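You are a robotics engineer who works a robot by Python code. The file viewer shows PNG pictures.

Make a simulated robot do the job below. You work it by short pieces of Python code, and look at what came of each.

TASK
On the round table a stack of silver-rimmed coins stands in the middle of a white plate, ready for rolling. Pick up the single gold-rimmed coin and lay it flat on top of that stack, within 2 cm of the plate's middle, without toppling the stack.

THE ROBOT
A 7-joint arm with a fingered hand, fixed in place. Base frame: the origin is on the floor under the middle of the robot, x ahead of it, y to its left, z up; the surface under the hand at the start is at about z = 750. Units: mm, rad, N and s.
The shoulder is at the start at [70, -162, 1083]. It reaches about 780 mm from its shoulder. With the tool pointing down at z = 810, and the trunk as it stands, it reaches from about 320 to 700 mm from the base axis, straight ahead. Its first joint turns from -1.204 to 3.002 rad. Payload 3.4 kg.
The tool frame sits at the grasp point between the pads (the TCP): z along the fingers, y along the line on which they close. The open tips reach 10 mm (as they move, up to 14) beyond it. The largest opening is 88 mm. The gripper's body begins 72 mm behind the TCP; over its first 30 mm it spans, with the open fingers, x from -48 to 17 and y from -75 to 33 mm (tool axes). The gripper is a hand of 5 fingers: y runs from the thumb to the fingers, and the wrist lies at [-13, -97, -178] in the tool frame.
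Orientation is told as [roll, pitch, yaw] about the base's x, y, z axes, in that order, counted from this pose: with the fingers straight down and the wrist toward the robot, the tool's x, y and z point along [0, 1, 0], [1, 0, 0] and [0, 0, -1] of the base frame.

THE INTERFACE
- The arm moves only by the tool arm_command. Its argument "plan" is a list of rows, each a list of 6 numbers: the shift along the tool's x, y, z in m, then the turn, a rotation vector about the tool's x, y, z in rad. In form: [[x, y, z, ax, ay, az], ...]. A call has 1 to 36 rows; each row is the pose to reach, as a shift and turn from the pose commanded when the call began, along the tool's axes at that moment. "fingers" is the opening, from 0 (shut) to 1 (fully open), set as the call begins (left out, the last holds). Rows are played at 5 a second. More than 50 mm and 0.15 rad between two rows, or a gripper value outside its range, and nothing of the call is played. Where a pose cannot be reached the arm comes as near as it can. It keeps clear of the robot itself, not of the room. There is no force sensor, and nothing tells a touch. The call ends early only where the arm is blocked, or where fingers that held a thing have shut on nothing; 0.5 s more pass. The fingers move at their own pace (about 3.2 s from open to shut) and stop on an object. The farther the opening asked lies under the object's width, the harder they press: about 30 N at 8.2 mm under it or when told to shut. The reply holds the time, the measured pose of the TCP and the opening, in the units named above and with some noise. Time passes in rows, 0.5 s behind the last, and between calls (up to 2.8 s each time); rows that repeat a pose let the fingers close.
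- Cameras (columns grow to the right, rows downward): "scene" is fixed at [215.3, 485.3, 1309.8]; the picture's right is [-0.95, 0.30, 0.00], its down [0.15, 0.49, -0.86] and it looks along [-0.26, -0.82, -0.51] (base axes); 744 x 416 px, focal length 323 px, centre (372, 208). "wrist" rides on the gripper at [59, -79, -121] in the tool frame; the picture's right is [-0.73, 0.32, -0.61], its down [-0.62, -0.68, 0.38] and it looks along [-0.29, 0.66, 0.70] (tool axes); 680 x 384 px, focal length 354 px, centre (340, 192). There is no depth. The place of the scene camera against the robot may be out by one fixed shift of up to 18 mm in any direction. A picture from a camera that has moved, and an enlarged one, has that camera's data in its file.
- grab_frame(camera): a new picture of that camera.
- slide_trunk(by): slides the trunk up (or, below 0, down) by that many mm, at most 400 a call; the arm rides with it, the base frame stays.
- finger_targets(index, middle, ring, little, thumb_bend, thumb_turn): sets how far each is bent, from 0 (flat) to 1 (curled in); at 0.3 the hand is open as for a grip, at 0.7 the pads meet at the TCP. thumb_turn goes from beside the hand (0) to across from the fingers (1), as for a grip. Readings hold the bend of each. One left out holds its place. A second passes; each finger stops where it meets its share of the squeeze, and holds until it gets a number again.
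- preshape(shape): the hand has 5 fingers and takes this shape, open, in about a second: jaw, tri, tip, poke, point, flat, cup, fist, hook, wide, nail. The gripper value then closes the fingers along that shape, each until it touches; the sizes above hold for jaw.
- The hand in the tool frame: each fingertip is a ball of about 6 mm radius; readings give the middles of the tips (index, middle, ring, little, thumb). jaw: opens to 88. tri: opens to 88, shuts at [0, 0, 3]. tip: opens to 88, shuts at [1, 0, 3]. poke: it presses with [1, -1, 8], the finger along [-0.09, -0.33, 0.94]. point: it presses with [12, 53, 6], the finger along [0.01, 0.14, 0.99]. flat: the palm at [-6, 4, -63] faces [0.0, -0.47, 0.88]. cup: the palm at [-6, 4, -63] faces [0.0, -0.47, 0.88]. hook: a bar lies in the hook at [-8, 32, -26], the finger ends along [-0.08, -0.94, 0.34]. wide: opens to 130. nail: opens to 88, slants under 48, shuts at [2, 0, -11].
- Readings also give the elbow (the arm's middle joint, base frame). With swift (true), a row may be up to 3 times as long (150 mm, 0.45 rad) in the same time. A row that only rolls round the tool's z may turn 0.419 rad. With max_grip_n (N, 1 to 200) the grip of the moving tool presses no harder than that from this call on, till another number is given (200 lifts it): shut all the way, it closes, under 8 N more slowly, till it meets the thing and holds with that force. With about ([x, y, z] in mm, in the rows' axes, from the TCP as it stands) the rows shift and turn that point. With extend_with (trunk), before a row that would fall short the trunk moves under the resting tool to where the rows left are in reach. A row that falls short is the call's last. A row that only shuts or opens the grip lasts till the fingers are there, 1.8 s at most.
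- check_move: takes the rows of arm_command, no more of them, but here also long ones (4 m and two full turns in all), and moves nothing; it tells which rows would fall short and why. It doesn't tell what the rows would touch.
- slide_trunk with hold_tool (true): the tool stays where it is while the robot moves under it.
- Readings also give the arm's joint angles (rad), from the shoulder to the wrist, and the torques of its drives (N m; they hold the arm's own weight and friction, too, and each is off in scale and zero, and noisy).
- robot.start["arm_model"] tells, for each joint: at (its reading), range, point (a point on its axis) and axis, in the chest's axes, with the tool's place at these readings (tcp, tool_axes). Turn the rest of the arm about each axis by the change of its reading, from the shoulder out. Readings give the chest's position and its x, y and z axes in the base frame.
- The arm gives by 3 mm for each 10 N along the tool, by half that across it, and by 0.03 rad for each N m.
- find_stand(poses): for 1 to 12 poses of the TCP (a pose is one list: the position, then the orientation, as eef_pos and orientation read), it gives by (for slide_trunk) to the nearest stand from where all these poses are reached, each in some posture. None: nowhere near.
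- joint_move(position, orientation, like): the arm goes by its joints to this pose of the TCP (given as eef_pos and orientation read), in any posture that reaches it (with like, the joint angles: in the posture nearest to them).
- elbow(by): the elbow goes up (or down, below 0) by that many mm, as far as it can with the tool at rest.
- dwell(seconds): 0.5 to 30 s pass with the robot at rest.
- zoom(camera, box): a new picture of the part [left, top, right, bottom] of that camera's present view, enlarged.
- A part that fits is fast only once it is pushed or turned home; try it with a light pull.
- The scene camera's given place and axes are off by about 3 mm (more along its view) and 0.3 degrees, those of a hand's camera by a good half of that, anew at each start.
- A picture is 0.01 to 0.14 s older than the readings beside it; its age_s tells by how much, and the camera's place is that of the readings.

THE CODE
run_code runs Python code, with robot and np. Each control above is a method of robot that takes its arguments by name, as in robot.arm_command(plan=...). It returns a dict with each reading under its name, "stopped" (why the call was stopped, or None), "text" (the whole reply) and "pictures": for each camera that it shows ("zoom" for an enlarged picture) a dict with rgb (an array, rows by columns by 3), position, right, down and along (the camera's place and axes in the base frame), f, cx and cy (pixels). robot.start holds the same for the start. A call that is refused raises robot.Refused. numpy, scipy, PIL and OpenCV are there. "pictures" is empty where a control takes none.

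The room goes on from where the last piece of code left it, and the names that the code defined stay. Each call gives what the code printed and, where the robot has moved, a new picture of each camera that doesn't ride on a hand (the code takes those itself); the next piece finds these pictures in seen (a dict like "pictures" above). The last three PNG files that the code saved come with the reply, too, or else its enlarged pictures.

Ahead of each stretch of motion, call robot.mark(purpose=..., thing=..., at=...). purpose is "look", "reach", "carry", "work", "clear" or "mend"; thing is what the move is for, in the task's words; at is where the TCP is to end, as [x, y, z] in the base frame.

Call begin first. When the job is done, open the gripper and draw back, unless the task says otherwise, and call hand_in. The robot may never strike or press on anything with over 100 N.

Request:
begin()

```text
The code runs in /workdir/runs/start0.
time_s: 0.0
eef_pos: [432.1, -336.7, 1009.4]
orientation: [0.002, -0.001, -0.004]
finger_gap: 87.9
shape: jaw
bend: [0.3, 0.3, 0.3, 0.3, 0.3, 0.97]
fingertips: [[5.5, 48.1, 2.3], [-8.9, 51.0, 3.8], [-22.6, 50.3, -0.2], [-36.2, 48.0, -15.0], [-0.5, -49.7, 1.4]]
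joint angles: [0.023, 1.881, 0.138, 2.082, 1.553, -1.011, 0.635]
joint torques: [7.72, 12.24, 6.12, -1.44, -0.25, 0.23, -0.03]
elbow: [94.7, -453.9, 1180.9]
trunk travel left (down, up): [-569.0, 371.0]
chest position: [0.2, -1.7, 1083.9]
chest axes: [[1.0, -0.0002, -0.0001], [0.0002, 1.0, 0.0023], [0.0001, -0.0023, 1.0]]
at 0 s; pictures: scene
```

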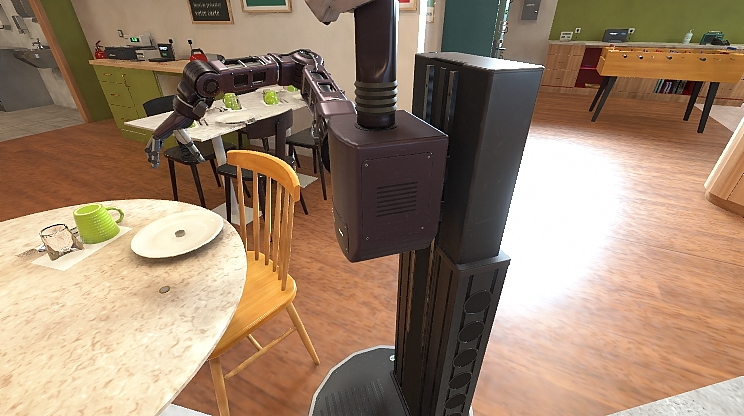

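```python
import json
from PIL import Image
print({k:v for k,v in robot.start.items() if k not in ('pictures','text')})
s=robot.start['pictures']['scene']
print({k:v for k,v in s.items() if k!='rgb'})
z1=robot.zoom(camera='scene',box=[120,200,240,268])
z2=robot.zoom(camera='scene',box=[135,272,197,307])
w=robot.grab_frame(camera='wrist')
for n,p in (('z1',z1['pictures']['zoom']),('z2',z2['pictures']['zoom']),('w',w['pictures']['wrist'])):
    Image.fromarray(p['rgb']).save(n+'.png'); print(n,p['rgb'].shape,{k:v for k,v in p.items() if k!='rgb'})
```

```text
{'stopped': None, 'time_s': 0.0, 'eef_pos': [432.1, -336.7, 1009.4], 'orientation': [0.002, -0.001, -0.004], 'finger_gap': 87.9, 'shape': 'jaw', 'bend': [0.3, 0.3, 0.3, 0.3, 0.3, 0.97], 'fingertips': [[5.5, 48.1, 2.3], [-8.9, 51.0, 3.8], [-22.6, 50.3, -0.2], [-36.2, 48.0, -15.0], [-0.5, -49.7, 1.4]], 'joint angles': [0.023, 1.881, 0.138, 2.082, 1.553, -1.011, 0.635], 'joint torques': [7.72, 12.24, 6.12, -1.44, -0.25, 0.23, -0.03], 'elbow': [94.7, -453.9, 1180.9], 'trunk travel left (down, up)': [-569.0, 371.0], 'chest position': [0.2, -1.7, 1083.9], 'chest axes': [[1.0, -0.0002, -0.0001], [0.0002, 1.0, 0.0023], [0.0001, -0.0023, 1.0]], 'arm_model': {'at': [0.02321, 1.88094, 0.13771, 2.08165, 1.55247, -1.01037, 0.63582], 'range': [[-1.15192, 2.96706], [-0.40143, 2.56563], [-2.56563, 2.56563], [0.03491, 2.51327], [-2.86234, 2.86234], [-1.41372, 1.41372], [-3.00197, 3.00197]], 'point': [[69.9, -92.6, 0.2], [69.9, -159.1, 0.4], [69.2, -247.3, 28.9], [95.8, -451.9, 99.7], [181.7, -433.1, 108.1], [335.2, -343.9, 105.3], [368.3, -344.1, 61.3]], 'axis': [[0.0, -1.0, 0.0023], [-0.9997, -0.0001, -0.0234], [-0.0071, -0.9516, 0.3073], [-0.1593, 0.3045, 0.9391], [0.8646, 0.5022, -0.0162], [0.4735, -0.8037, 0.3603], [0.6018, -0.0035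, -0.7986]], 'slides': [False, False, False, False, False, False, False], 'tcp': [432.0, -332.0, -72.6], 'tool_axes': [[0.0009, 1.0, -0.0037], [1.0, -0.0009, 0.0], [0.0, -0.0037, -1.0]]}}
{'position': array([ 215.3,  485.3, 1309.8]), 'right': array([-0.9529,  0.3032,  0.    ]), 'down': array([ 0.1545,  0.4856, -0.8604]), 'along': array([-0.2609, -0.8199, -0.5095]), 'f': 323.2, 'cx': 372.0, 'cy': 208.0, 'age_s': 0.101}
z1 (416, 744, 3) {'position': array([ 215.3,  485.3, 1309.8]), 'right': array([-0.9529,  0.3032,  0.    ]), 'down': array([ 0.1545,  0.4856, -0.8604]), 'along': array([-0.2609, -0.8199, -0.5095]), 'f': 1977.1, 'cx': 1546.6, 'cy': 48.9, 'age_s': 0.101}
z2 (416, 744, 3) {'position': array([ 215.3,  485.3, 1309.8]), 'right': array([-0.9529,  0.3032,  0.    ]), 'down': array([ 0.1545,  0.4856, -0.8604]), 'along': array([-0.2609, -0.8199, -0.5095]), 'f': 3841.3, 'cx': 2820.5, 'cy': -760.7, 'age_s': 0.101}
w (384, 680, 3) {'position': array([ 353. , -277.8, 1129.6]), 'right': array([ 0.3208, -0.7269,  0.6072]), 'down': array([-0.6821, -0.622 , -0.3844]), 'along': array([ 0.6571, -0.2909, -0.6955]), 'f': 354.1, 'cx': 340.0, 'cy': 192.0, 'age_s': 0.044}
at 0 s; pictures: z1.png, z2.png, w.png
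```

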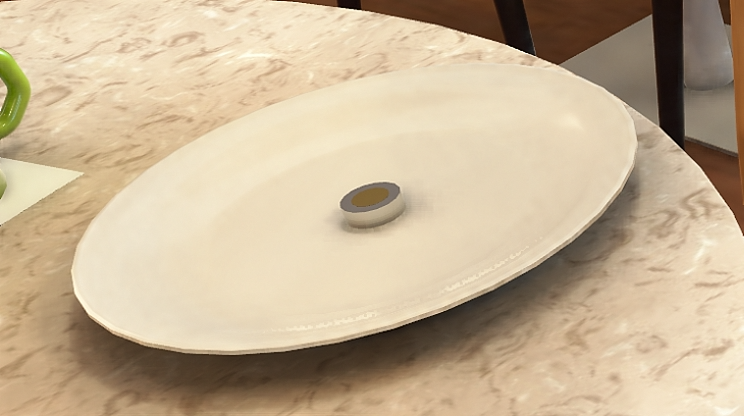

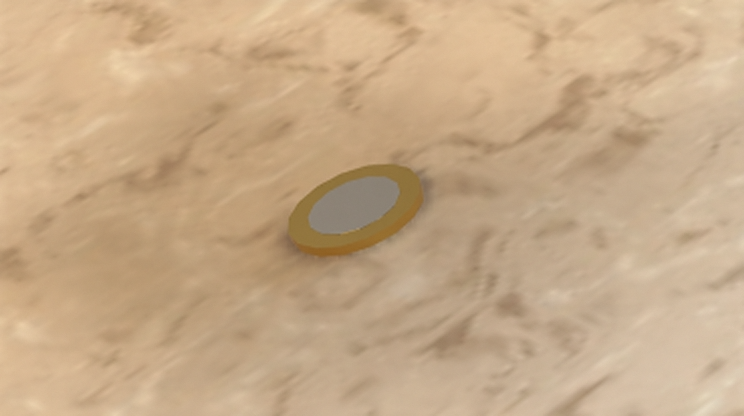

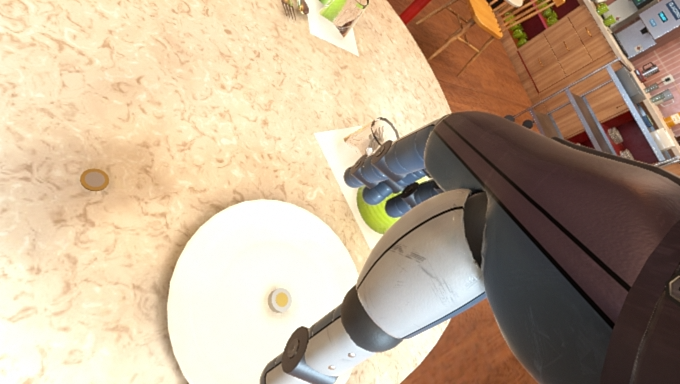

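```python
def Z(cam,c,h,name=None):
    ar={'scene':744/416,'wrist':680/384}[cam]
    r=robot.zoom(camera=cam,box=[int(round(c[0]-h*ar)),int(round(c[1]-h)),int(round(c[0]+h*ar)),int(round(c[1]+h))])
    p=r['pictures']['zoom']
    if name: Image.fromarray(p['rgb']).save(name+'.png')
    return p
def info(p): return {k:v for k,v in p.items() if k!='rgb'}
wc0=Z('wrist',(95,180),30,'wc0'); ws0=Z('wrist',(280,300),30,'ws0'); ss0=Z('scene',(180,234),15,'ss0')
sc0=z2['pictures']['zoom']; sp0=z1['pictures']['zoom']; w0=w['pictures']['wrist']
for p in (wc0,ws0,ss0): print(info(p))
```

```text
{'position': array([ 353. , -277.8, 1129.6]), 'right': array([ 0.3208, -0.7269,  0.6072]), 'down': array([-0.6821, -0.622 , -0.3844]), 'along': array([ 0.6571, -0.2909, -0.6955]), 'f': 2266.2, 'cx': 1908.0, 'cy': 268.8, 'age_s': 0.044}
{'position': array([ 353. , -277.8, 1129.6]), 'right': array([ 0.3208, -0.7269,  0.6072]), 'down': array([-0.6821, -0.622 , -0.3844]), 'along': array([ 0.6571, -0.2909, -0.6955]), 'f': 2266.2, 'cx': 724.0, 'cy': -499.2, 'age_s': 0.044}
{'position': array([ 215.3,  485.3, 1309.8]), 'right': array([-0.9529,  0.3032,  0.    ]), 'down': array([ 0.1545,  0.4856, -0.8604]), 'along': array([-0.2609, -0.8199, -0.5095]), 'f': 4452.8, 'cx': 3017.3, 'cy': -150.2, 'age_s': 0.101}
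at 0 s; pictures: wc0.png, ws0.png, ss0.png
```

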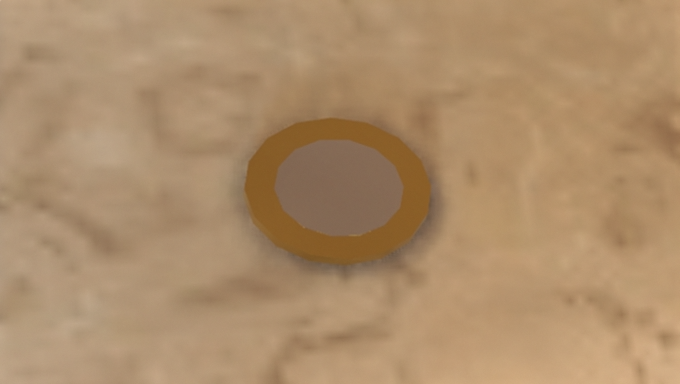

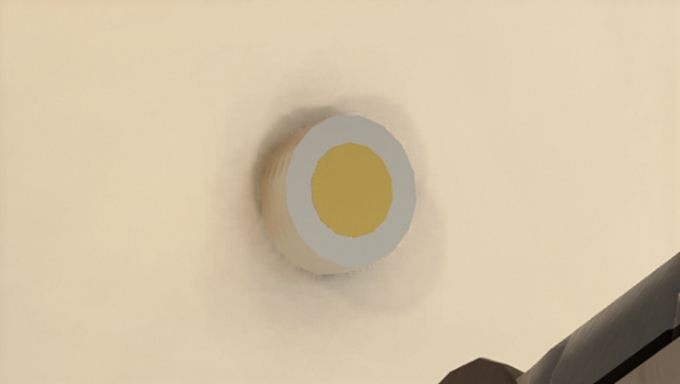

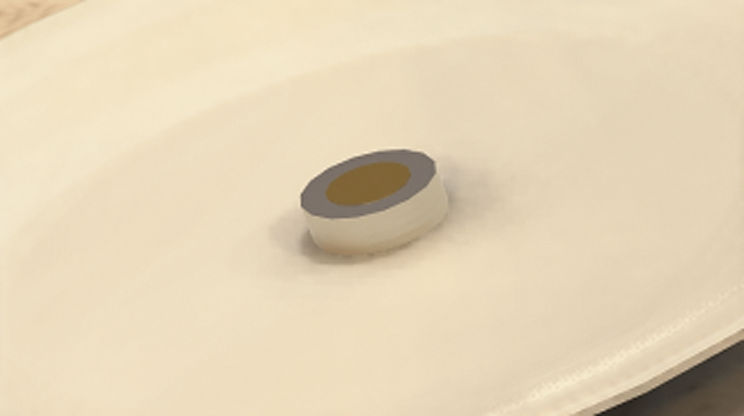

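```python
def ray(p,u,v):
    d=np.array(p['along'])+np.array(p['right'])*(u-p['cx'])/p['f']+np.array(p['down'])*(v-p['cy'])/p['f']
    return np.array(p['position'],float),d/np.linalg.norm(d)
def onz(p,u,v,z):
    o,d=ray(p,u,v); return o+d*(z-o[2])/d[2]
def tri(rs):
    A=np.zeros((3,3));b=np.zeros(3)
    for o,d in rs:
        M=np.eye(3)-np.outer(d,d);A+=M;b+=M@o
    x=np.linalg.solve(A,b)
    return x,[np.round((np.eye(3)-np.outer(d,d))@(o-x),1) for o,d in rs]
def proj(p,X):
    d=np.array(X)-p['position']; zz=d@p['along']
    return np.array([p['cx']+p['f']*(d@p['right'])/zz,p['cy']+p['f']*(d@p['down'])/zz])
np.set_printoptions(precision=2,suppress=True)
print('coin',tri([ray(wc0,339,188),ray(sc0,354,205.5)]))
print('stack',tri([ray(ws0,351.5,190),ray(ss0,368.5,184)]))
for z in (748,752,756):
    print(z,onz(wc0,339,188,z),onz(sc0,354,205.5,z), np.linalg.norm(onz(wc0,245,188,z)-onz(wc0,431,190,z)),np.linalg.norm(onz(sc0,288,228,z)-onz(sc0,420,184,z)))
for z in (760,765,770,775):
    print(z,onz(ws0,351.5,190,z),onz(ss0,368.5,184,z), np.linalg.norm(onz(ws0,351,114,z)-onz(ws0,351,267,z)),np.linalg.norm(onz(ss0,301,203,z)-onz(ss0,436,165,z)))
```

```text
coin (array([ 511.72, -197.51,  753.75]), [array([-1.8, -0.1, -0.8]), array([1.8, 0.1, 0.8])])
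stack (array([ 511.7 , -420.12,  769.87]), [array([-1.8, -0.2, -0.7]), array([1.8, 0.2, 0.7])])
748 [ 512.02 -196.6   748.  ] [ 516.99 -205.38  748.  ] 23.520447171104035 23.300398765799788
752 [ 510.36 -197.45  752.  ] [ 514.84 -200.46  752.  ] 23.273901603272783 23.13450059017998
756 [ 508.69 -198.3   756.  ] [ 512.69 -195.54  756.  ] 23.027356035441418 22.968602414560195
760 [ 513.82 -423.9   760.  ] [ 519.41 -437.76  760.  ] 26.55104076218168 25.99473662164553
765 [ 511.65 -421.92  765.  ] [ 516.65 -429.36  765.  ] 26.191854604684565 25.758334869902573
770 [ 509.47 -419.94  770.  ] [ 513.88 -420.97  770.  ] 25.832668447187547 25.521933118159755
775 [ 507.3  -417.97  775.  ] [ 511.11 -412.57  775.  ] 25.47348228969048 25.285531366416745
at 0 s; pictures: none, as the robot has not moved
```

```python
from scipy.spatial.transform import Rotation as Rot
R0=np.array([[0,1,0],[1,0,0],[0,0,-1.]]).T
def Rof(o): return Rot.from_euler('xyz',o).as_matrix()@R0
def show(r):
    print({k:r[k] for k in ('stopped','time_s','eef_pos','orientation','finger_gap','shape','bend','fingertips','joint angles','joint torques','chest position') if k in r})
cmd=np.array(robot.start['eef_pos'],float)
def rows_for(pts):
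    return [list(R0.T@(np.array(p)-cmd)/1000)+[0,0,0] for p in pts]
def go(pts,**kw):
    global cmd,last
    r=robot.arm_command(plan=rows_for(pts),**kw)
    cmd=np.array(pts[-1],float); last=r; show(r); return r
def ease(n):
    t=np.arange(1,n+1)/n; return 0.5-0.5*np.cos(np.pi*t)
def bez(P,n):
    P=[np.array(p,float) for p in P]; out=[]
    for t in ease(n):
        Q=P
        while len(Q)>1: Q=[a*(1-t)+b*t for a,b in zip(Q[:-1],Q[1:])]
        out.append(Q[0])
    return out
tgt=np.array([510,-199.5,790.])
pts=bez([cmd,[505,-208,900],tgt],12)
print(robot.check_move(plan=rows_for(pts+[[510,-199.5,745],[510,-199.5,810],[509,-422,810],[509,-422,765]]))['text'])
robot.mark(purpose='reach',thing='gold-rimmed coin',at=[510,-199.5,748])
r=robot.preshape(shape='nail'); show(r)
r=go(pts,fingers=34/88)
print(r['pictures'].keys())
w1=robot.grab_frame(camera='wrist')['pictures']['wrist']; Image.fromarray(w1['rgb']).save('w1.png'); print(info(w1))
c=proj(w1,[510.3,-197.5,752.3]); print(c)
wc1=Z('wrist',c,45,'wc1')
s1=Z('scene',proj(s,[513,-197.5,778]),30,'s1')
```

```text
would fall short: row 13 (row 13: joint 1, 2 at its end (1 is at the shoulder); short by 20.0 mm and 0.0 rad; another posture of the arm reaches the last pose; with extend_with the robot looks for a place from which the rows are in reach)
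fingertips at the last pose, as now bent (base frame): [[558.0, -416.0, 763.0], [559.0, -430.0, 762.0], [559.0, -444.0, 765.0], [557.0, -457.0, 781.0], [459.0, -421.0, 764.0]]
{'stopped': None, 'time_s': 0.9, 'eef_pos': [432.4, -336.8, 1009.1], 'orientation': [0.002, -0.001, -0.004], 'finger_gap': 88.1, 'shape': 'nail', 'bend': [0.31, 0.9, 0.92, 0.92, 0.33, 0.97], 'fingertips': [[1.5, 49.2, 2.1], [-6.8, -3.2, -34.2], [-21.2, -7.8, -41.7], [-31.0, -7.4, -47.0], [-0.5, -49.7, 1.4]], 'joint angles': [0.023, 1.88, 0.138, 2.08, 1.553, -1.009, 0.635], 'joint torques': [7.68, 12.34, 6.16, -1.44, -0.23, 0.2, -0.02], 'chest position': [0.2, -1.7, 1083.9]}
{'stopped': None, 'time_s': 4.4, 'eef_pos': [511.1, -199.0, 789.7], 'orientation': [0.002, 0.001, -0.004], 'finger_gap': 34.1, 'shape': 'nail', 'bend': [0.63, 0.93, 0.95, 0.96, 0.43, 1.0], 'fingertips': [[0.8, 22.9, -11.7], [-6.7, -2.7, -40.7], [-21.1, -5.0, -46.0], [-30.8, -6.6, -52.9], [1.8, -23.5, -11.4]], 'joint angles': [-1.164, 2.424, 0.524, 1.967, 0.597, -0.677, 1.857], 'joint torques': [16.92, 3.37, 4.42, -0.35, -0.23, -0.16, 0.04], 'chest position': [1.1, -2.3, 1084.4]}
dict_keys([])
{'position': array([ 432.1, -140.3,  910.5]), 'right': array([ 0.32, -0.73,  0.6 ]), 'down': array([-0.68, -0.62, -0.39]), 'along': array([ 0.66, -0.29, -0.7 ]), 'f': 354.1, 'cx': 340.0, 'cy': 192.0, 'age_s': 0.04}
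[282.98 277.79]
at 4 s; pictures: scene, w1.png, wc1.png, s1.png
```

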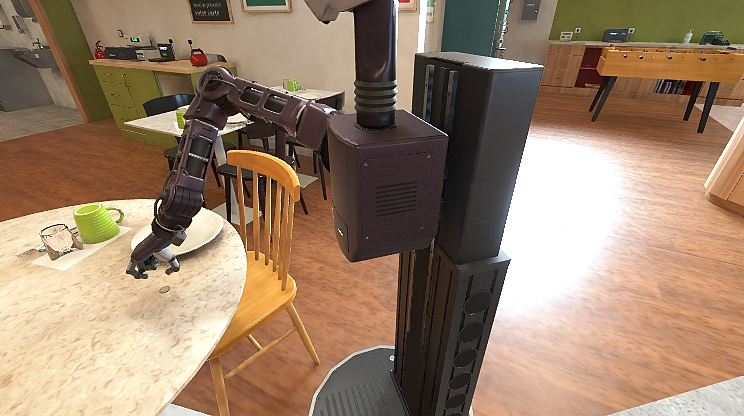

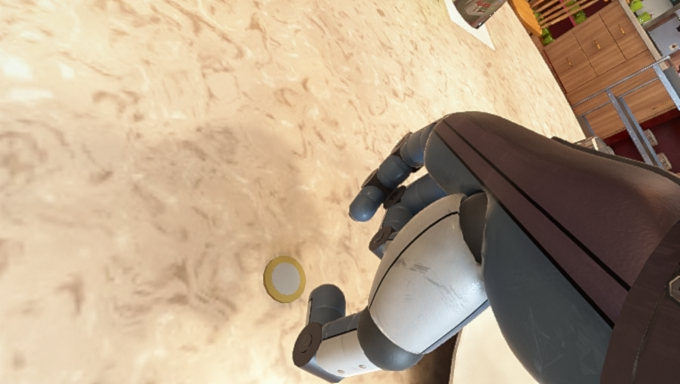

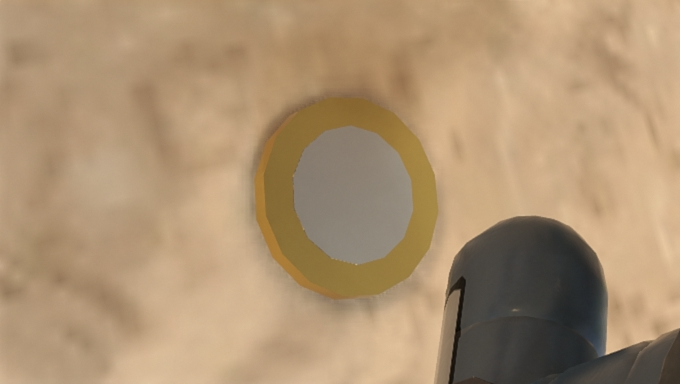

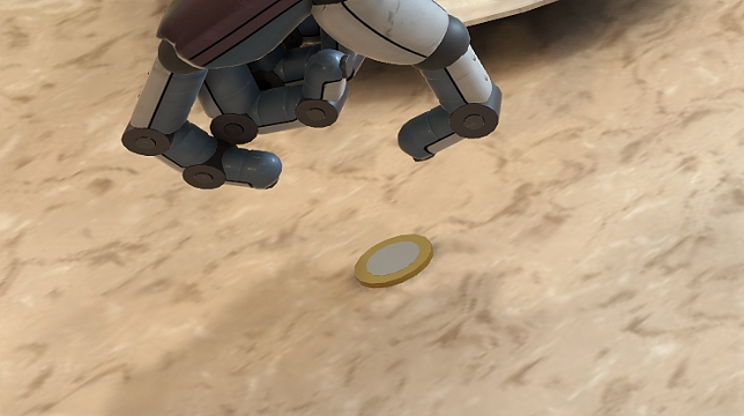

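```python
import cv2
from scipy import ndimage as ndi
from scipy.optimize import least_squares
def blob(p,seed,tol=14):
    lab=cv2.cvtColor(cv2.GaussianBlur(p['rgb'],(0,0),1.0),cv2.COLOR_RGB2LAB).astype(float)
    c=lab[int(seed[1]),int(seed[0])]
    d=np.sqrt(((lab-c)**2*[0.15,1,1]).sum(-1))
    l,_=ndi.label(d<tol); m=ndi.binary_fill_holes(l==l[int(seed[1]),int(seed[0])])
    cs,_=cv2.findContours(m.astype(np.uint8),cv2.RETR_EXTERNAL,cv2.CHAIN_APPROX_NONE)
    c=max(cs,key=len)[:,0,:].astype(np.float32)+0.5
    return c,cv2.fitEllipse(c)
def circ(p,c,z):
    P=np.array([onz(p,u,v,z)[:2] for u,v in c])
    f=least_squares(lambda x:np.linalg.norm(P-x[:2],axis=1)-x[2],[*P.mean(0),8]); return f.x,np.std(f.fun)
c0,e0=blob(wc0,(339,188)); c1,e1=blob(wc1,(352,195)); print(e0,e1)
print(tri([ray(wc0,*e0[0]),ray(wc1,*e1[0])]))
for z in (750,752,754): print(z,circ(wc0,c0,z),circ(wc1,c1,z), np.linalg.norm(onz(wc1,343,96,z)-onz(wc1,358,297,z)))
for q in ([[510,-199.5,780]],[[510,-199.5,770]],[[509,-198,785]],[[509,-300,820],[509,-422,810]]):
    print(q,robot.check_move(plan=rows_for(q))['text'])
print(robot.find_stand(poses=[[510,-199,740,0,0,0],[510,-199,810,0,0,0],[509,-422,760,0,0,0],[509,-422,810,0,0,0]])['text'])
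print(last['elbow'])
f1=Z('wrist',(340,255),64,'f1')
s1b=Z('scene',proj(s,[513,-197.5,800]),15,'s1b')
T=np.array(last['eef_pos']);R=Rof(last['orientation'])
for i in (0,4):
    X=T+R@np.array(last['fingertips'][i]); print(X,proj(f1,X),proj(s1b,X))
```

```text
((338.94219970703125, 187.8768310546875), (96.38076782226562, 128.31321716308594), 96.98596954345703) ((352.7863464355469, 195.20077514648438), (117.40811157226562, 137.5439910888672), 164.89894104003906)
(array([ 509.17, -198.09,  755.27]), [array([-0.1, -0. , -0.1]), array([0.1, 0. , 0.1])])
750 (array([ 511.32, -197.06,    8.05]), np.float64(0.07276823508632004)) (array([ 512.19, -200.16,    8.16]), np.float64(0.06973744785028588)) 24.05540125557002
752 (array([ 510.49, -197.48,    8.01]), np.float64(0.07238484080240627)) (array([ 511.2 , -199.42,    8.06]), np.float64(0.06886844538486012)) 23.75564547668452
754 (array([ 509.66, -197.91,    7.97]), np.float64(0.07200144651849641)) (array([ 510.2 , -198.67,    7.95]), np.float64(0.06799944291943755)) 23.455889697798792
[[510, -199.5, 780]] every row is in reach
fingertips at the last pose, as now bent (base frame): [[533.0, -197.0, 791.0], [507.0, -205.0, 820.0], [504.0, -219.0, 826.0], [503.0, -229.0, 832.0], [486.0, -197.0, 791.0]]
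[[510, -199.5, 770]] every row is in reach
fingertips at the last pose, as now bent (base frame): [[533.0, -197.0, 781.0], [507.0, -205.0, 810.0], [504.0, -219.0, 816.0], [503.0, -229.0, 822.0], [486.0, -197.0, 781.0]]
[[509, -198, 785]] every row is in reach
fingertips at the last pose, as now bent (base frame): [[532.0, -196.0, 796.0], [506.0, -204.0, 825.0], [503.0, -218.0, 831.0], [502.0, -228.0, 837.0], [485.0, -196.0, 796.0]]
[[509, -300, 820], [509, -422, 810]] every row is in reach
fingertips at the last pose, as now bent (base frame): [[532.0, -420.0, 821.0], [506.0, -428.0, 850.0], [503.0, -442.0, 856.0], [502.0, -452.0, 862.0], [485.0, -420.0, 821.0]]
by: 0.0
[302.2, -352.0, 1154.6]
[ 534.01 -198.32  801.38] [401.31  60.08] [230.61 220.49]
[ 487.62 -197.13  801.13] [284.3 328.8] [542.6  168.43]
at 4 s; pictures: scene, f1.png, s1b.png
```

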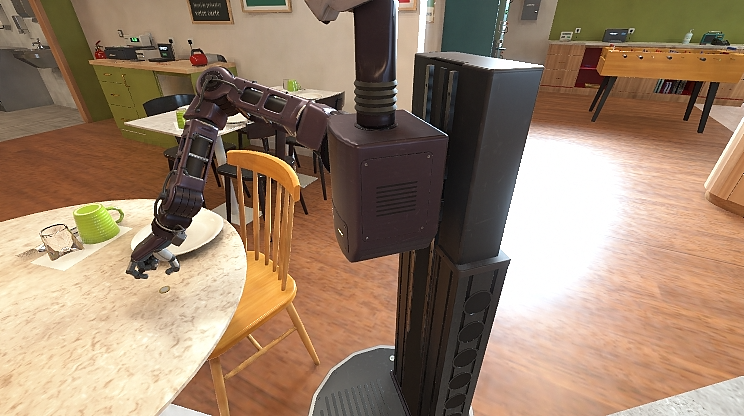

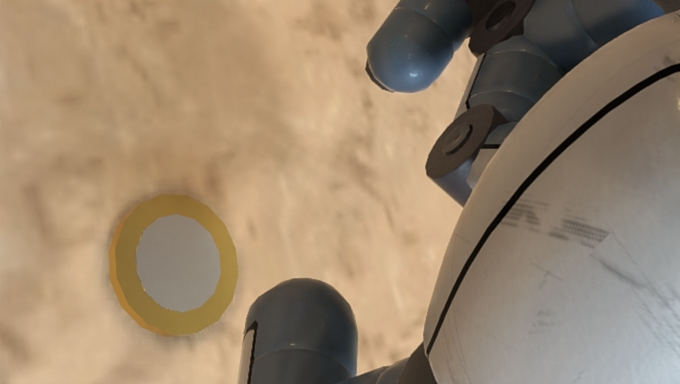

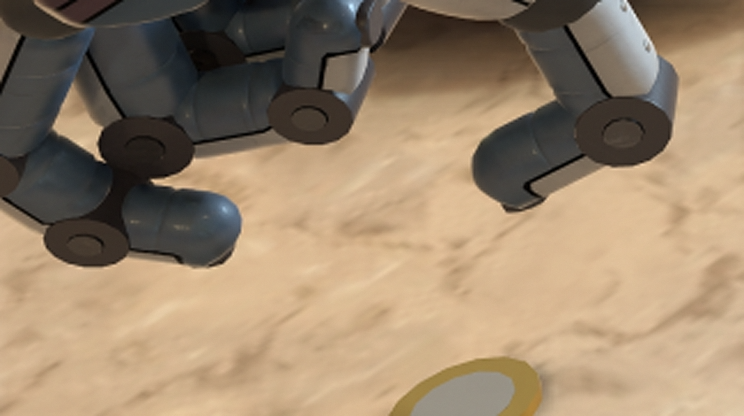

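```python
robot.mark(purpose='reach',thing='gold-rimmed coin',at=[510,-199,745])
r=robot.slide_trunk(by=-36); show(r); last=r; cmd=cmd+[0,0,-36]
w2=robot.grab_frame(camera='wrist')['pictures']['wrist']
f2=Z('wrist',(340,255),64,'f2'); print(info(f2))
s2=Z('scene',proj(s,[514,-199,758]),15,'s2')
T=np.array(last['eef_pos']);R=Rof(last['orientation'])
for i in (0,4):
    X=T+R@np.array(last['fingertips'][i]); print(X,proj(f2,X),proj(s2,X))
c=proj(f2,[509.7,-197.7,753.4]); print(c)
c2,e2=blob(f2,c); print(e2)
for z in (752,753,754,755): print(z,circ(wc1,c1,z)[0],circ(f2,c2,z)[0])
print(robot.grab_frame(camera='wrist').keys())
```

```text
{'stopped': None, 'time_s': 5.5, 'eef_pos': [509.8, -199.2, 754.4], 'orientation': [0.002, -0.001, -0.004], 'finger_gap': 34.1, 'shape': 'nail', 'bend': [0.63, 0.93, 0.95, 0.96, 0.43, 1.0], 'fingertips': [[0.8, 22.9, -11.7], [-6.7, -2.7, -40.7], [-21.1, -5.0, -46.0], [-30.8, -6.6, -52.9], [1.8, -23.5, -11.4]], 'joint angles': [-1.161, 2.428, 0.522, 1.969, 0.595, -0.679, 1.861], 'joint torques': [15.78, 3.11, 4.34, -0.87, -0.42, -0.13, 0.02], 'chest position': [1.3, -1.3, 1048.9]}
{'position': array([ 431.2, -139.3,  874.6]), 'right': array([ 0.32, -0.73,  0.61]), 'down': array([-0.68, -0.62, -0.38]), 'along': array([ 0.66, -0.29, -0.7 ]), 'f': 1062.3, 'cx': 340.0, 'cy': 3.0, 'age_s': 0.022}
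[ 532.69 -198.51  766.12] [406.67  64.2 ] [230.7  195.65]
[ 486.3  -197.33  765.78] [290.62 334.99] [534.11 142.97]
[300.44 206.31]
((304.739501953125, 212.24325561523438), (86.84685516357422, 113.05142974853516), 160.22122192382812)
752 [ 511.2  -199.42    8.06] [ 510.52 -199.52    8.11]
753 [ 510.7  -199.04    8.01] [ 509.88 -199.03    8.04]
754 [ 510.2  -198.67    7.95] [ 509.23 -198.54    7.98]
755 [ 509.7 -198.3    7.9] [ 508.58 -198.05    7.91]
dict_keys(['stopped', 'text', 'taken', 'pictures'])
at 5 s; pictures: scene, f2.png, s2.png
```

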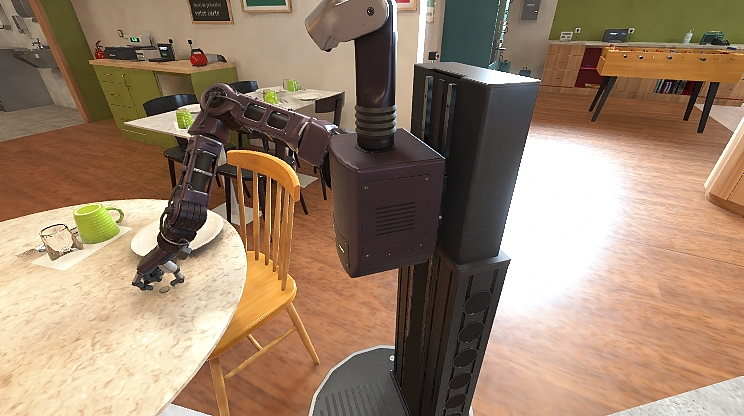

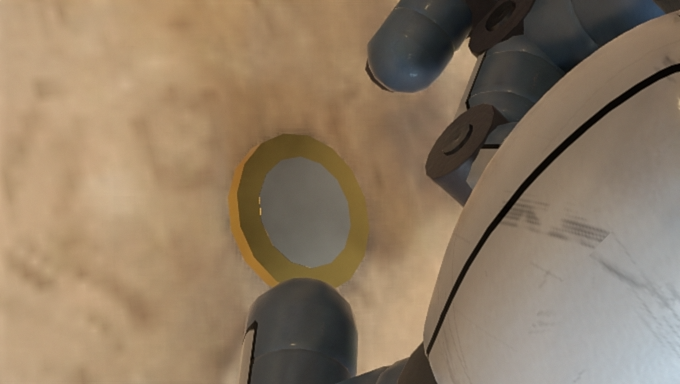

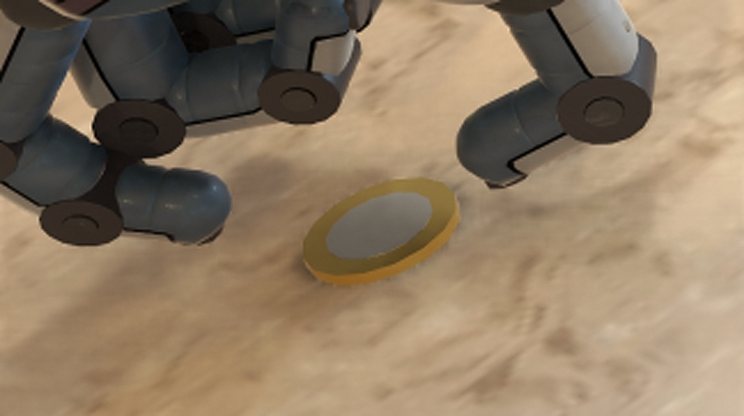

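```python
I=tri([ray(f2,406,55),ray(s2,194,205)]);Th=tri([ray(f2,301,333),ray(s2,497,144)]);C=tri([ray(f2,304.7,212.2),ray(s2,379,226)]);N=tri([ray(f2,374,80),ray(s2,212,238)])
print(I,Th,C,N,sep='\n'); print('coin - mid',C[0]-(I[0]+Th[0])/2)
print(cmd); print(robot.check_move(plan=rows_for([cmd+[0,0,-5],cmd+[0,0,-13]]))['text'])
```

```text
(array([ 538.66, -200.42,  762.98]), [array([-0.8,  0.4, -0.9]), array([ 0.8, -0.4,  0.9])])
(array([ 490.84, -200.22,  763.82]), [array([-2.,  0., -1.]), array([ 2., -0.,  1.])])
(array([ 513.62, -201.02,  750.22]), [array([-1.5,  0.2, -1.1]), array([ 1.5, -0.2,  1.1])])
(array([ 538.61, -201.54,  754.1 ]), [array([-1. ,  0.4, -1.1]), array([ 1. , -0.4,  1.1])])
coin - mid [ -1.13  -0.7  -13.18]
[ 510.  -199.5  754. ]
every row is in reach
fingertips at the last pose, as now bent (base frame): [[534.0, -197.0, 751.0], [507.0, -205.0, 780.0], [504.0, -219.0, 786.0], [503.0, -229.0, 792.0], [487.0, -197.0, 751.0]]
at 5 s; pictures: scene
```

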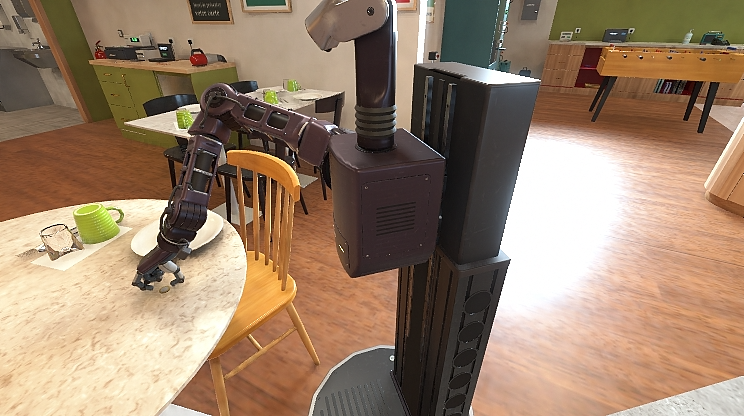

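```python
a=cmd.copy(); d=np.array([-0.5,-0.7,-10.5])
r=go([a+d*[.7,.7,.45],a+d*[1,1,.8],a+d])
f3=Z('wrist',(340,255),64,'f3')
s3=Z('scene',proj(s,[514,-199,758]),15,'s3')
```

```text
{'stopped': None, 'time_s': 6.5, 'eef_pos': [508.8, -200.3, 744.8], 'orientation': [0.002, -0.002, 0.0], 'finger_gap': 34.5, 'shape': 'nail', 'bend': [0.64, 0.93, 0.95, 0.96, 0.43, 1.0], 'fingertips': [[0.8, 22.9, -11.7], [-6.7, -2.7, -40.7], [-21.1, -5.0, -46.0], [-30.8, -6.6, -52.9], [0.0, -24.1, -12.0]], 'joint angles': [-1.161, 2.463, 0.471, 1.96, 0.532, -0.656, 1.953], 'joint torques': [13.28, 2.85, 2.89, 0.37, -0.01, 0.16, -0.04], 'chest position': [0.0, -2.4, 1047.3]}
at 7 s; pictures: scene, f3.png, s3.png
```

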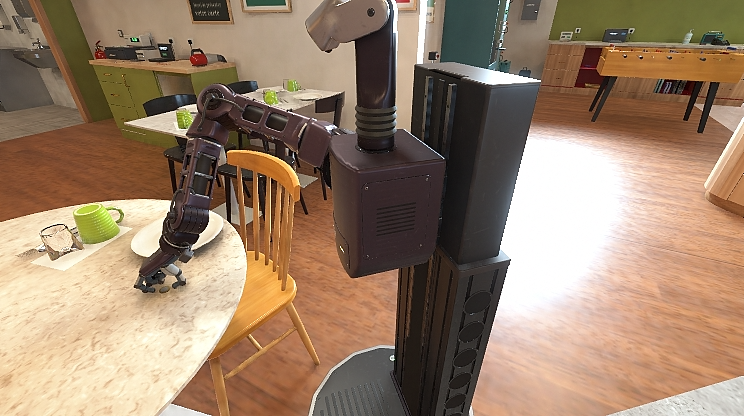

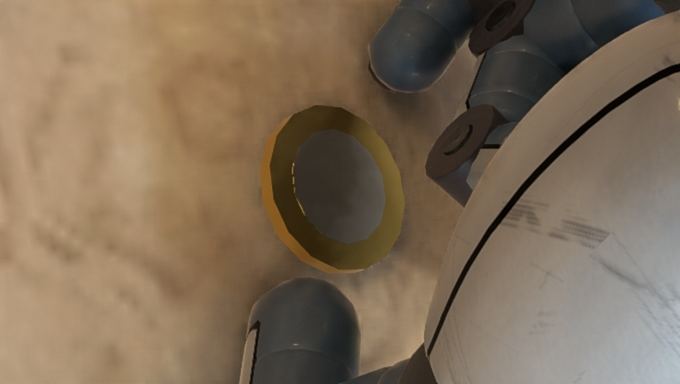

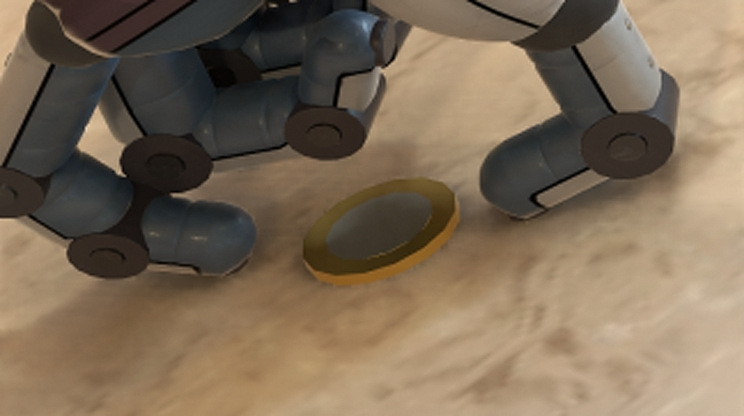

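```python
r=go([cmd.copy()],fingers=0,max_grip_n=5)
f4=Z('wrist',(340,255),64,'f4')
s4=Z('scene',proj(s,[514,-199,758]),15,'s4')
```

```text
{'stopped': None, 'time_s': 8.7, 'eef_pos': [509.1, -199.7, 745.0], 'orientation': [0.003, 0.001, 0.0], 'finger_gap': 19.5, 'shape': 'nail', 'bend': [0.73, 0.97, 0.98, 0.99, 0.5, 1.0], 'fingertips': [[2.0, 11.1, -11.1], [-7.1, -3.2, -44.6], [-21.9, -5.8, -49.7], [-30.5, -7.0, -54.7], [0.3, -20.1, -12.6]], 'joint angles': [-1.161, 2.463, 0.471, 1.962, 0.534, -0.654, 1.951], 'joint torques': [14.98, 3.11, 2.33, -1.09, -0.17, -0.13, -0.05], 'chest position': [-0.5, -2.1, 1047.2]}
at 9 s; pictures: scene, f4.png, s4.png
```

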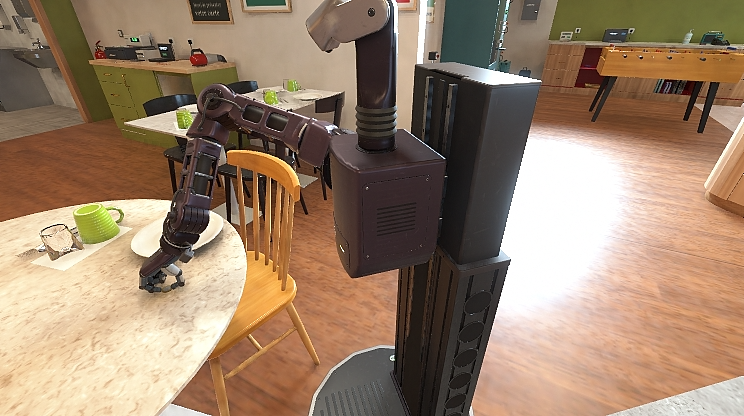

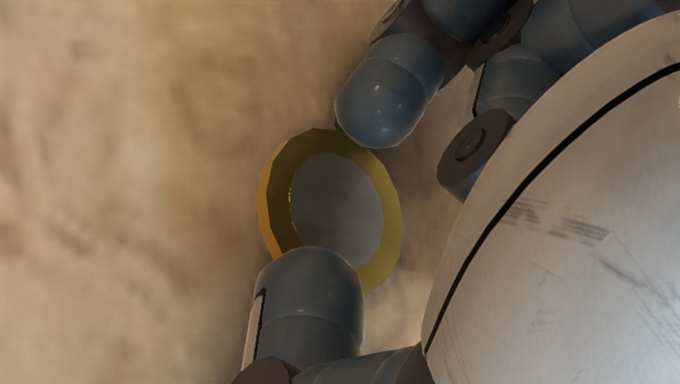

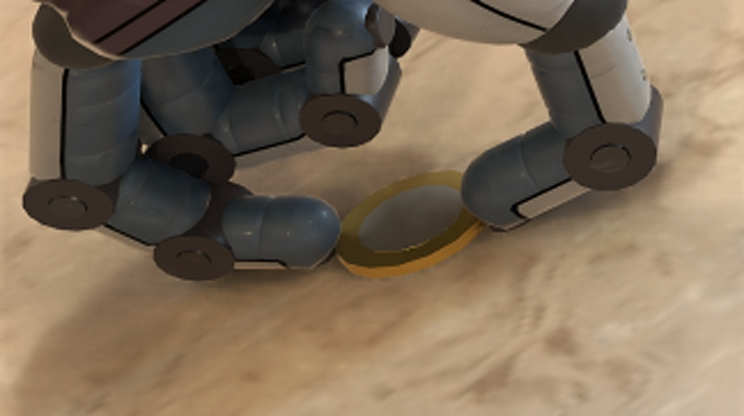

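```python
robot.mark(purpose='carry',thing='gold-rimmed coin',at=[512,-421,766])
a=cmd.copy()
r=go([a+[0,0,z] for z in (6,14,22,30,38,45)])
f5=Z('wrist',(340,255),64,'f5')
s5=Z('scene',proj(s,[514,-199,798]),15,'s5')
```

```text
{'stopped': None, 'time_s': 10.4, 'eef_pos': [509.9, -199.4, 786.4], 'orientation': [0.001, 0.002, 0.0], 'finger_gap': 18.5, 'shape': 'nail', 'bend': [0.73, 1.0, 1.0, 1.0, 0.5, 1.0], 'fingertips': [[3.4, 11.3, -10.4], [-6.8, -2.1, -48.1], [-20.8, -5.2, -52.8], [-30.9, -5.3, -57.8], [1.9, -19.5, -10.5]], 'joint angles': [-1.018, 2.45, 0.45, 2.014, 0.695, -0.641, 1.833], 'joint torques': [16.87, 4.21, 4.56, -0.71, -0.19, -0.15, 0.08], 'chest position': [1.2, -2.0, 1046.8]}
at 10 s; pictures: scene, f5.png, s5.png
```

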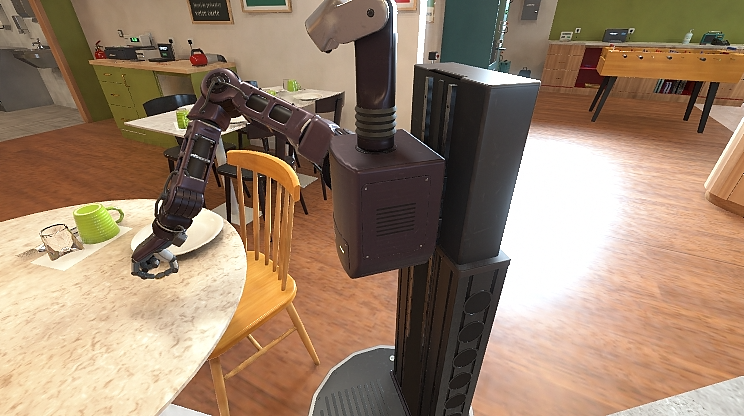

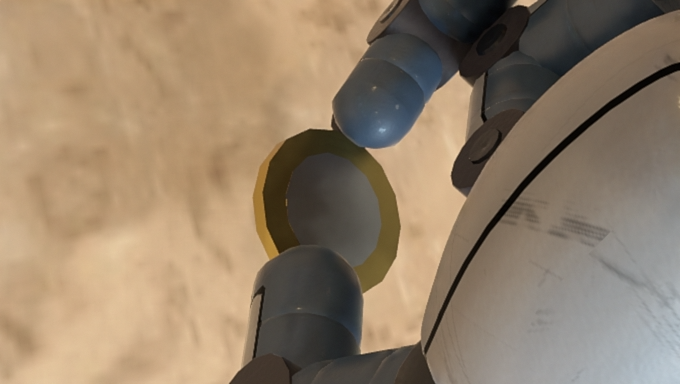

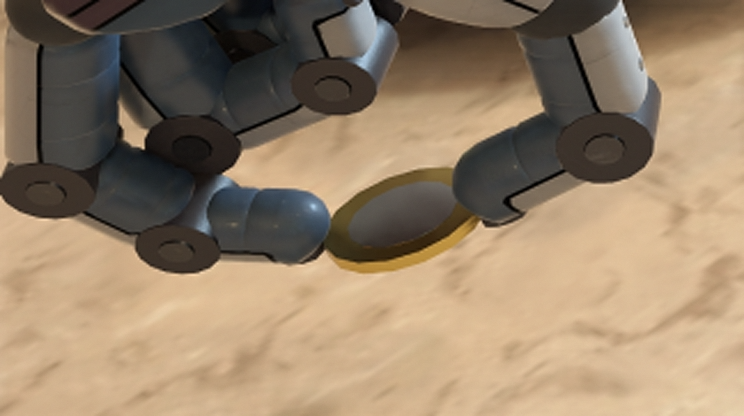

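```python
rimS=[(72,272),(88,318),(140,346),(215,353),(330,340),(470,298),(570,243),(625,185),(637,145),(620,103),(565,73),(490,63),(380,76),(250,115),(160,163),(95,222)]
rimW=[(167,305),(172,272),(190,238),(220,211),(255,199),(295,205),(330,228),(352,258),(172,345),(186,378)]
def res(x): return np.array([np.linalg.norm(onz(sp0,u,v,x[2])[:2]+[-4.5,0.8]-x[:2])-x[3] for u,v in rimS]+[np.linalg.norm(onz(w0,u,v,x[2])[:2]-x[:2])-x[3] for u,v in rimW])
f=least_squares(res,[509,-420,770,105]); print(f.x,np.std(f.fun))
tgt=np.array([513,-422.8,779.])
pts=bez([cmd,cmd+[0,-50,28],tgt+[0,10,42],tgt],13)
print(np.array(pts))
print(robot.check_move(plan=rows_for(pts+[tgt+[0,0,-16],tgt+[0,0,30],tgt+[-20,0,110]]))['text'])
```

```text
[ 509.45 -419.25  772.92  118.61] 0.9992944193390819
[[ 509.5  -202.45  789.71]
 [ 509.53 -209.85  793.08]
 [ 509.65 -223.88  797.9 ]
 [ 509.92 -245.68  803.12]
 [ 510.36 -274.87  807.49]
 [ 510.94 -308.93  809.85]
 [ 511.56 -343.64  809.39]
 [ 512.14 -374.36  805.91]
 [ 512.58 -397.64  799.94]
 [ 512.85 -412.32  792.68]
 [ 512.97 -419.63  785.76]
 [ 513.   -422.27  780.8 ]
 [ 513.   -422.8   779.  ]]
every row is in reach
fingertips at the last pose, as now bent (base frame): [[504.0, -419.0, 898.0], [491.0, -429.0, 936.0], [488.0, -443.0, 941.0], [488.0, -453.0, 946.0], [473.0, -420.0, 899.0]]
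at 10 s; pictures: scene
```

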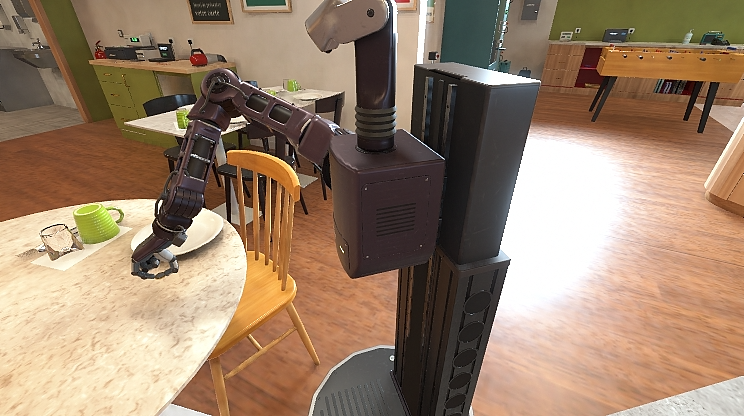

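```python
tgt=np.array([512.8,-423,780.])
pts=bez([cmd,cmd+[0,-50,28],tgt+[0,10,42],tgt],13)
r=go(pts)
f6=Z('wrist',(330,262),64,'f6')
s6=Z('scene',proj(s,[514,-421,780]),13,'s6')
```

```text
{'stopped': None, 'time_s': 13.4, 'eef_pos': [513.1, -421.5, 777.8], 'orientation': [0.001, 0.002, 0.0], 'finger_gap': 18.4, 'shape': 'nail', 'bend': [0.73, 1.0, 1.0, 1.0, 0.5, 1.0], 'fingertips': [[3.0, 10.9, -11.3], [-6.8, -2.1, -48.1], [-20.8, -5.2, -52.8], [-30.9, -5.3, -57.8], [1.9, -19.5, -10.5]], 'joint angles': [-0.885, 2.311, -0.091, 1.55, 0.904, 0.077, 1.405], 'joint torques': [15.04, 8.06, 2.4, -2.17, 0.01, -0.05, -0.02], 'chest position': [1.1, -2.5, 1046.8]}
at 13 s; pictures: scene, f6.png, s6.png
```

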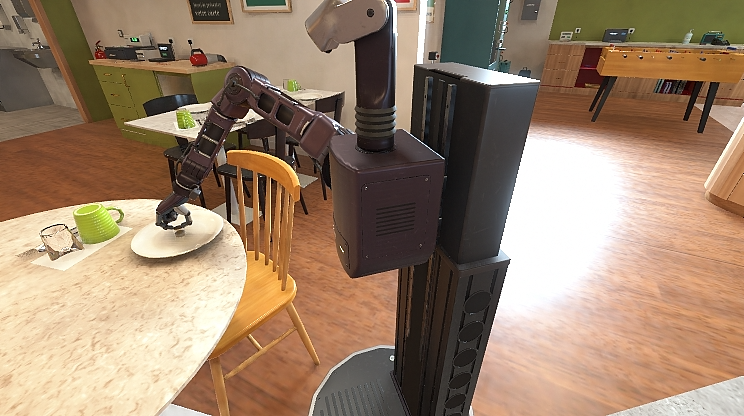

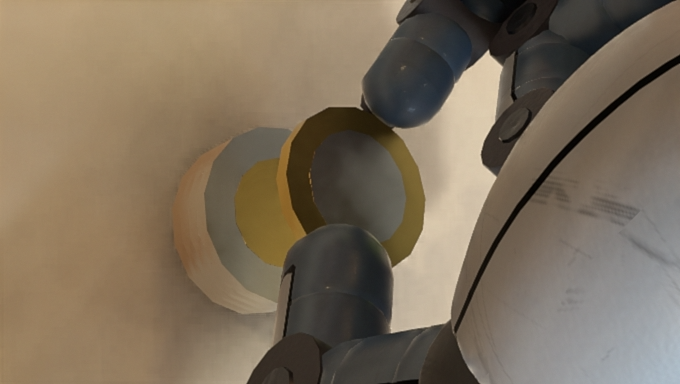

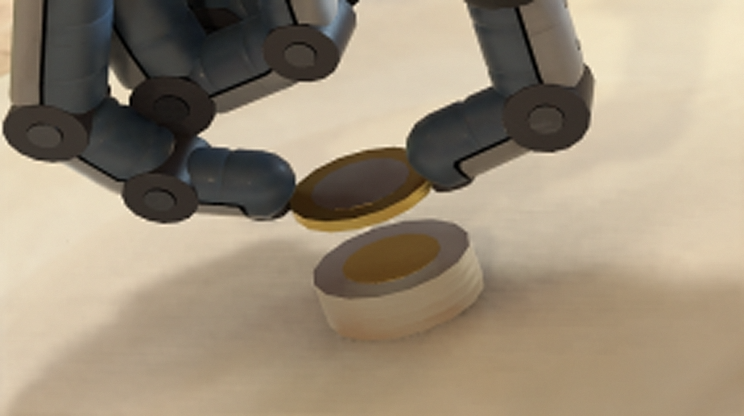

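```python
inn=[(277,159),(258,162),(243,176),(235,197),(236,220),(245,243),(262,260),(280,267)]
out=[(290,130),(262,127),(233,138),(213,164),(204,198),(208,234),(225,267),(250,291),(276,301)]
for z in (769,771,773):
    Pi=np.array([onz(f6,u,v,z)[:2] for u,v in inn]);Po=np.array([onz(f6,u,v,z)[:2] for u,v in out])
    f=least_squares(lambda x:np.r_[np.linalg.norm(Pi-x[:2],axis=1)-x[2],np.linalg.norm(Po-x[:2],axis=1)-x[3]],[509,-420,8,13]); uv=proj(f6,[*f.x[:2],z]); print(z,f.x,np.std(f.fun),uv)
S=tri([ray(f6,*uv),ray(s6,392,259)]);C=tri([ray(f6,358,187),ray(s6,361,183)])
print(S,C,S[0]-C[0])
co=[(329,107),(355,108),(306,121),(291,146),(287,176),(293,207),(304,231),(425,198),(421,229),(408,254),(419,166),(403,138)]
for z in (783,785,787): print(z,circ(f6,co,z),proj(f6,[*circ(f6,co,z)[0][:2],z]))
```

```text
769 [ 509.79 -420.81    8.11   13.07] 0.04755186764586939 [281.69 211.92]
771 [ 508.64 -419.94    7.99   12.87] 0.04682699161468177 [281.69 211.92]
773 [ 507.48 -419.07    7.86   12.67] 0.046102115583498596 [281.69 211.92]
(array([ 512.22, -421.37,  768.83]), [array([-1.7,  0. , -1. ]), array([ 1.7, -0. ,  1. ])]) (array([ 513.72, -423.93,  784.15]), [array([-1.6,  0.1, -1.1]), array([ 1.6, -0.1,  1.1])]) [ -1.5    2.56 -15.31]
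783 (array([ 512.33, -423.97,   12.09]), np.float64(0.1429254287052646)) [359.21 186.65]
785 (array([ 511.  , -422.94,   11.88]), np.float64(0.14048642821540638)) [359.21 186.65]
787 (array([ 509.66, -421.91,   11.68]), np.float64(0.1380474277255658)) [359.21 186.65]
at 13 s; pictures: none, as the robot has not moved
```

```python
a=cmd.copy(); d=np.array([-1.4,2.4,-11.7])
r=go([a+d*[.6,.6,.3],a+d*[1,1,.65],a+d*[1,1,.9],a+d])
f7=Z('wrist',(330,262),64,'f7')
s7=Z('scene',proj(s,[514,-421,774]),11,'s7')
```

```text
{'stopped': None, 'time_s': 14.6, 'eef_pos': [511.5, -420.2, 767.7], 'orientation': [0.001, 0.002, 0.0], 'finger_gap': 18.5, 'shape': 'nail', 'bend': [0.73, 1.0, 1.0, 1.0, 0.5, 1.0], 'fingertips': [[3.0, 10.9, -11.3], [-6.8, -2.1, -48.1], [-20.8, -5.2, -52.8], [-30.9, -5.3, -57.8], [1.0, -19.8, -10.5]], 'joint angles': [-0.916, 2.271, -0.037, 1.552, 0.892, 0.038, 1.379], 'joint torques': [14.38, 7.03, 2.67, -2.04, -0.06, -0.02, -0.06], 'chest position': [1.3, -2.0, 1045.8]}
at 15 s; pictures: scene, f7.png, s7.png
```

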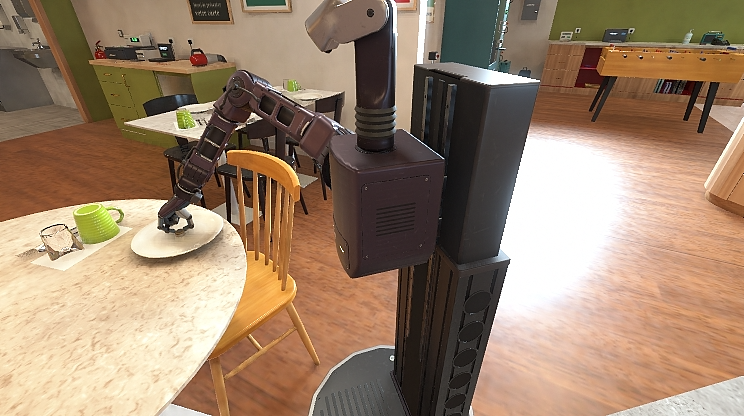

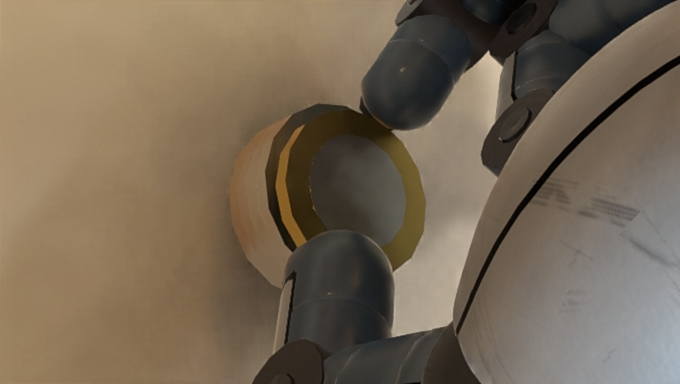

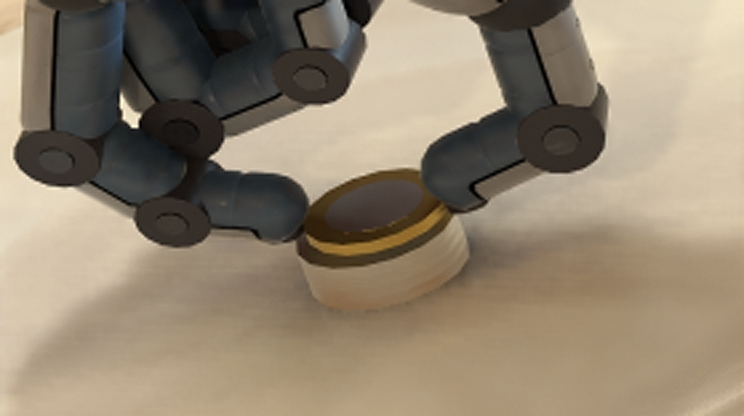

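```python
out=[(346,106),(319,103),(292,114),(274,139),(266,172),(270,208),(286,243)]
x,e=circ(f7,out,771); uv=proj(f7,[*x[:2],771]); print(x,e,uv)
Po=np.array([onz(f7,u,v,771)[:2] for u,v in out])
f=least_squares(lambda x:np.linalg.norm(Po-x,axis=1)-12.87,[509,-420]); uv=proj(f7,[*f.x,771]); print(f.x,uv)
us=proj(s7,onz(s6,392,259,769)); print(us)
S=tri([ray(f7,*uv),ray(s7,*us)]);C=tri([ray(f7,358,190),ray(s7,375,206)])
print(S,C,S[0]-C[0])
```

```text
[ 509.48 -418.57   12.75] 0.04685020212373005 [342.95 190.02]
[ 509.48 -418.72] [343.76 190.64]
[376.01 227.12]
(array([ 512.15, -419.86,  769.87]), [array([-1.3,  0.1, -0.9]), array([ 1.3, -0.1,  0.9])]) (array([ 510.96, -419.73,  774.26]), [array([-1.4,  0.1, -1. ]), array([ 1.4, -0.1,  1. ])]) [ 1.19 -0.13 -4.39]
at 15 s; pictures: none, as the robot has not moved
```

```python
a=cmd.copy(); d=np.array([0,0,-1.2])
r=go([a+d*.5,a+d],max_grip_n=1.5)
f8=Z('wrist',(330,262),64,'f8')
s8=Z('scene',proj(s,[514,-421,774]),11,'s8')
```

```text
{'stopped': None, 'time_s': 15.5, 'eef_pos': [512.0, -420.0, 767.0], 'orientation': [0.001, 0.002, 0.0], 'finger_gap': 18.9, 'shape': 'nail', 'bend': [0.73, 0.97, 0.98, 0.99, 0.5, 1.0], 'fingertips': [[1.9, 10.0, -10.0], [-6.3, -2.1, -44.6], [-21.2, -6.1, -50.6], [-30.5, -6.0, -56.8], [0.0, -20.8, -11.4]], 'joint angles': [-0.922, 2.272, -0.033, 1.548, 0.892, 0.038, 1.381], 'joint torques': [15.17, 7.35, 2.42, -2.26, 0.01, 0.03, -0.02], 'chest position': [1.3, -1.9, 1045.8]}
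at 16 s; pictures: scene, f8.png, s8.png
```

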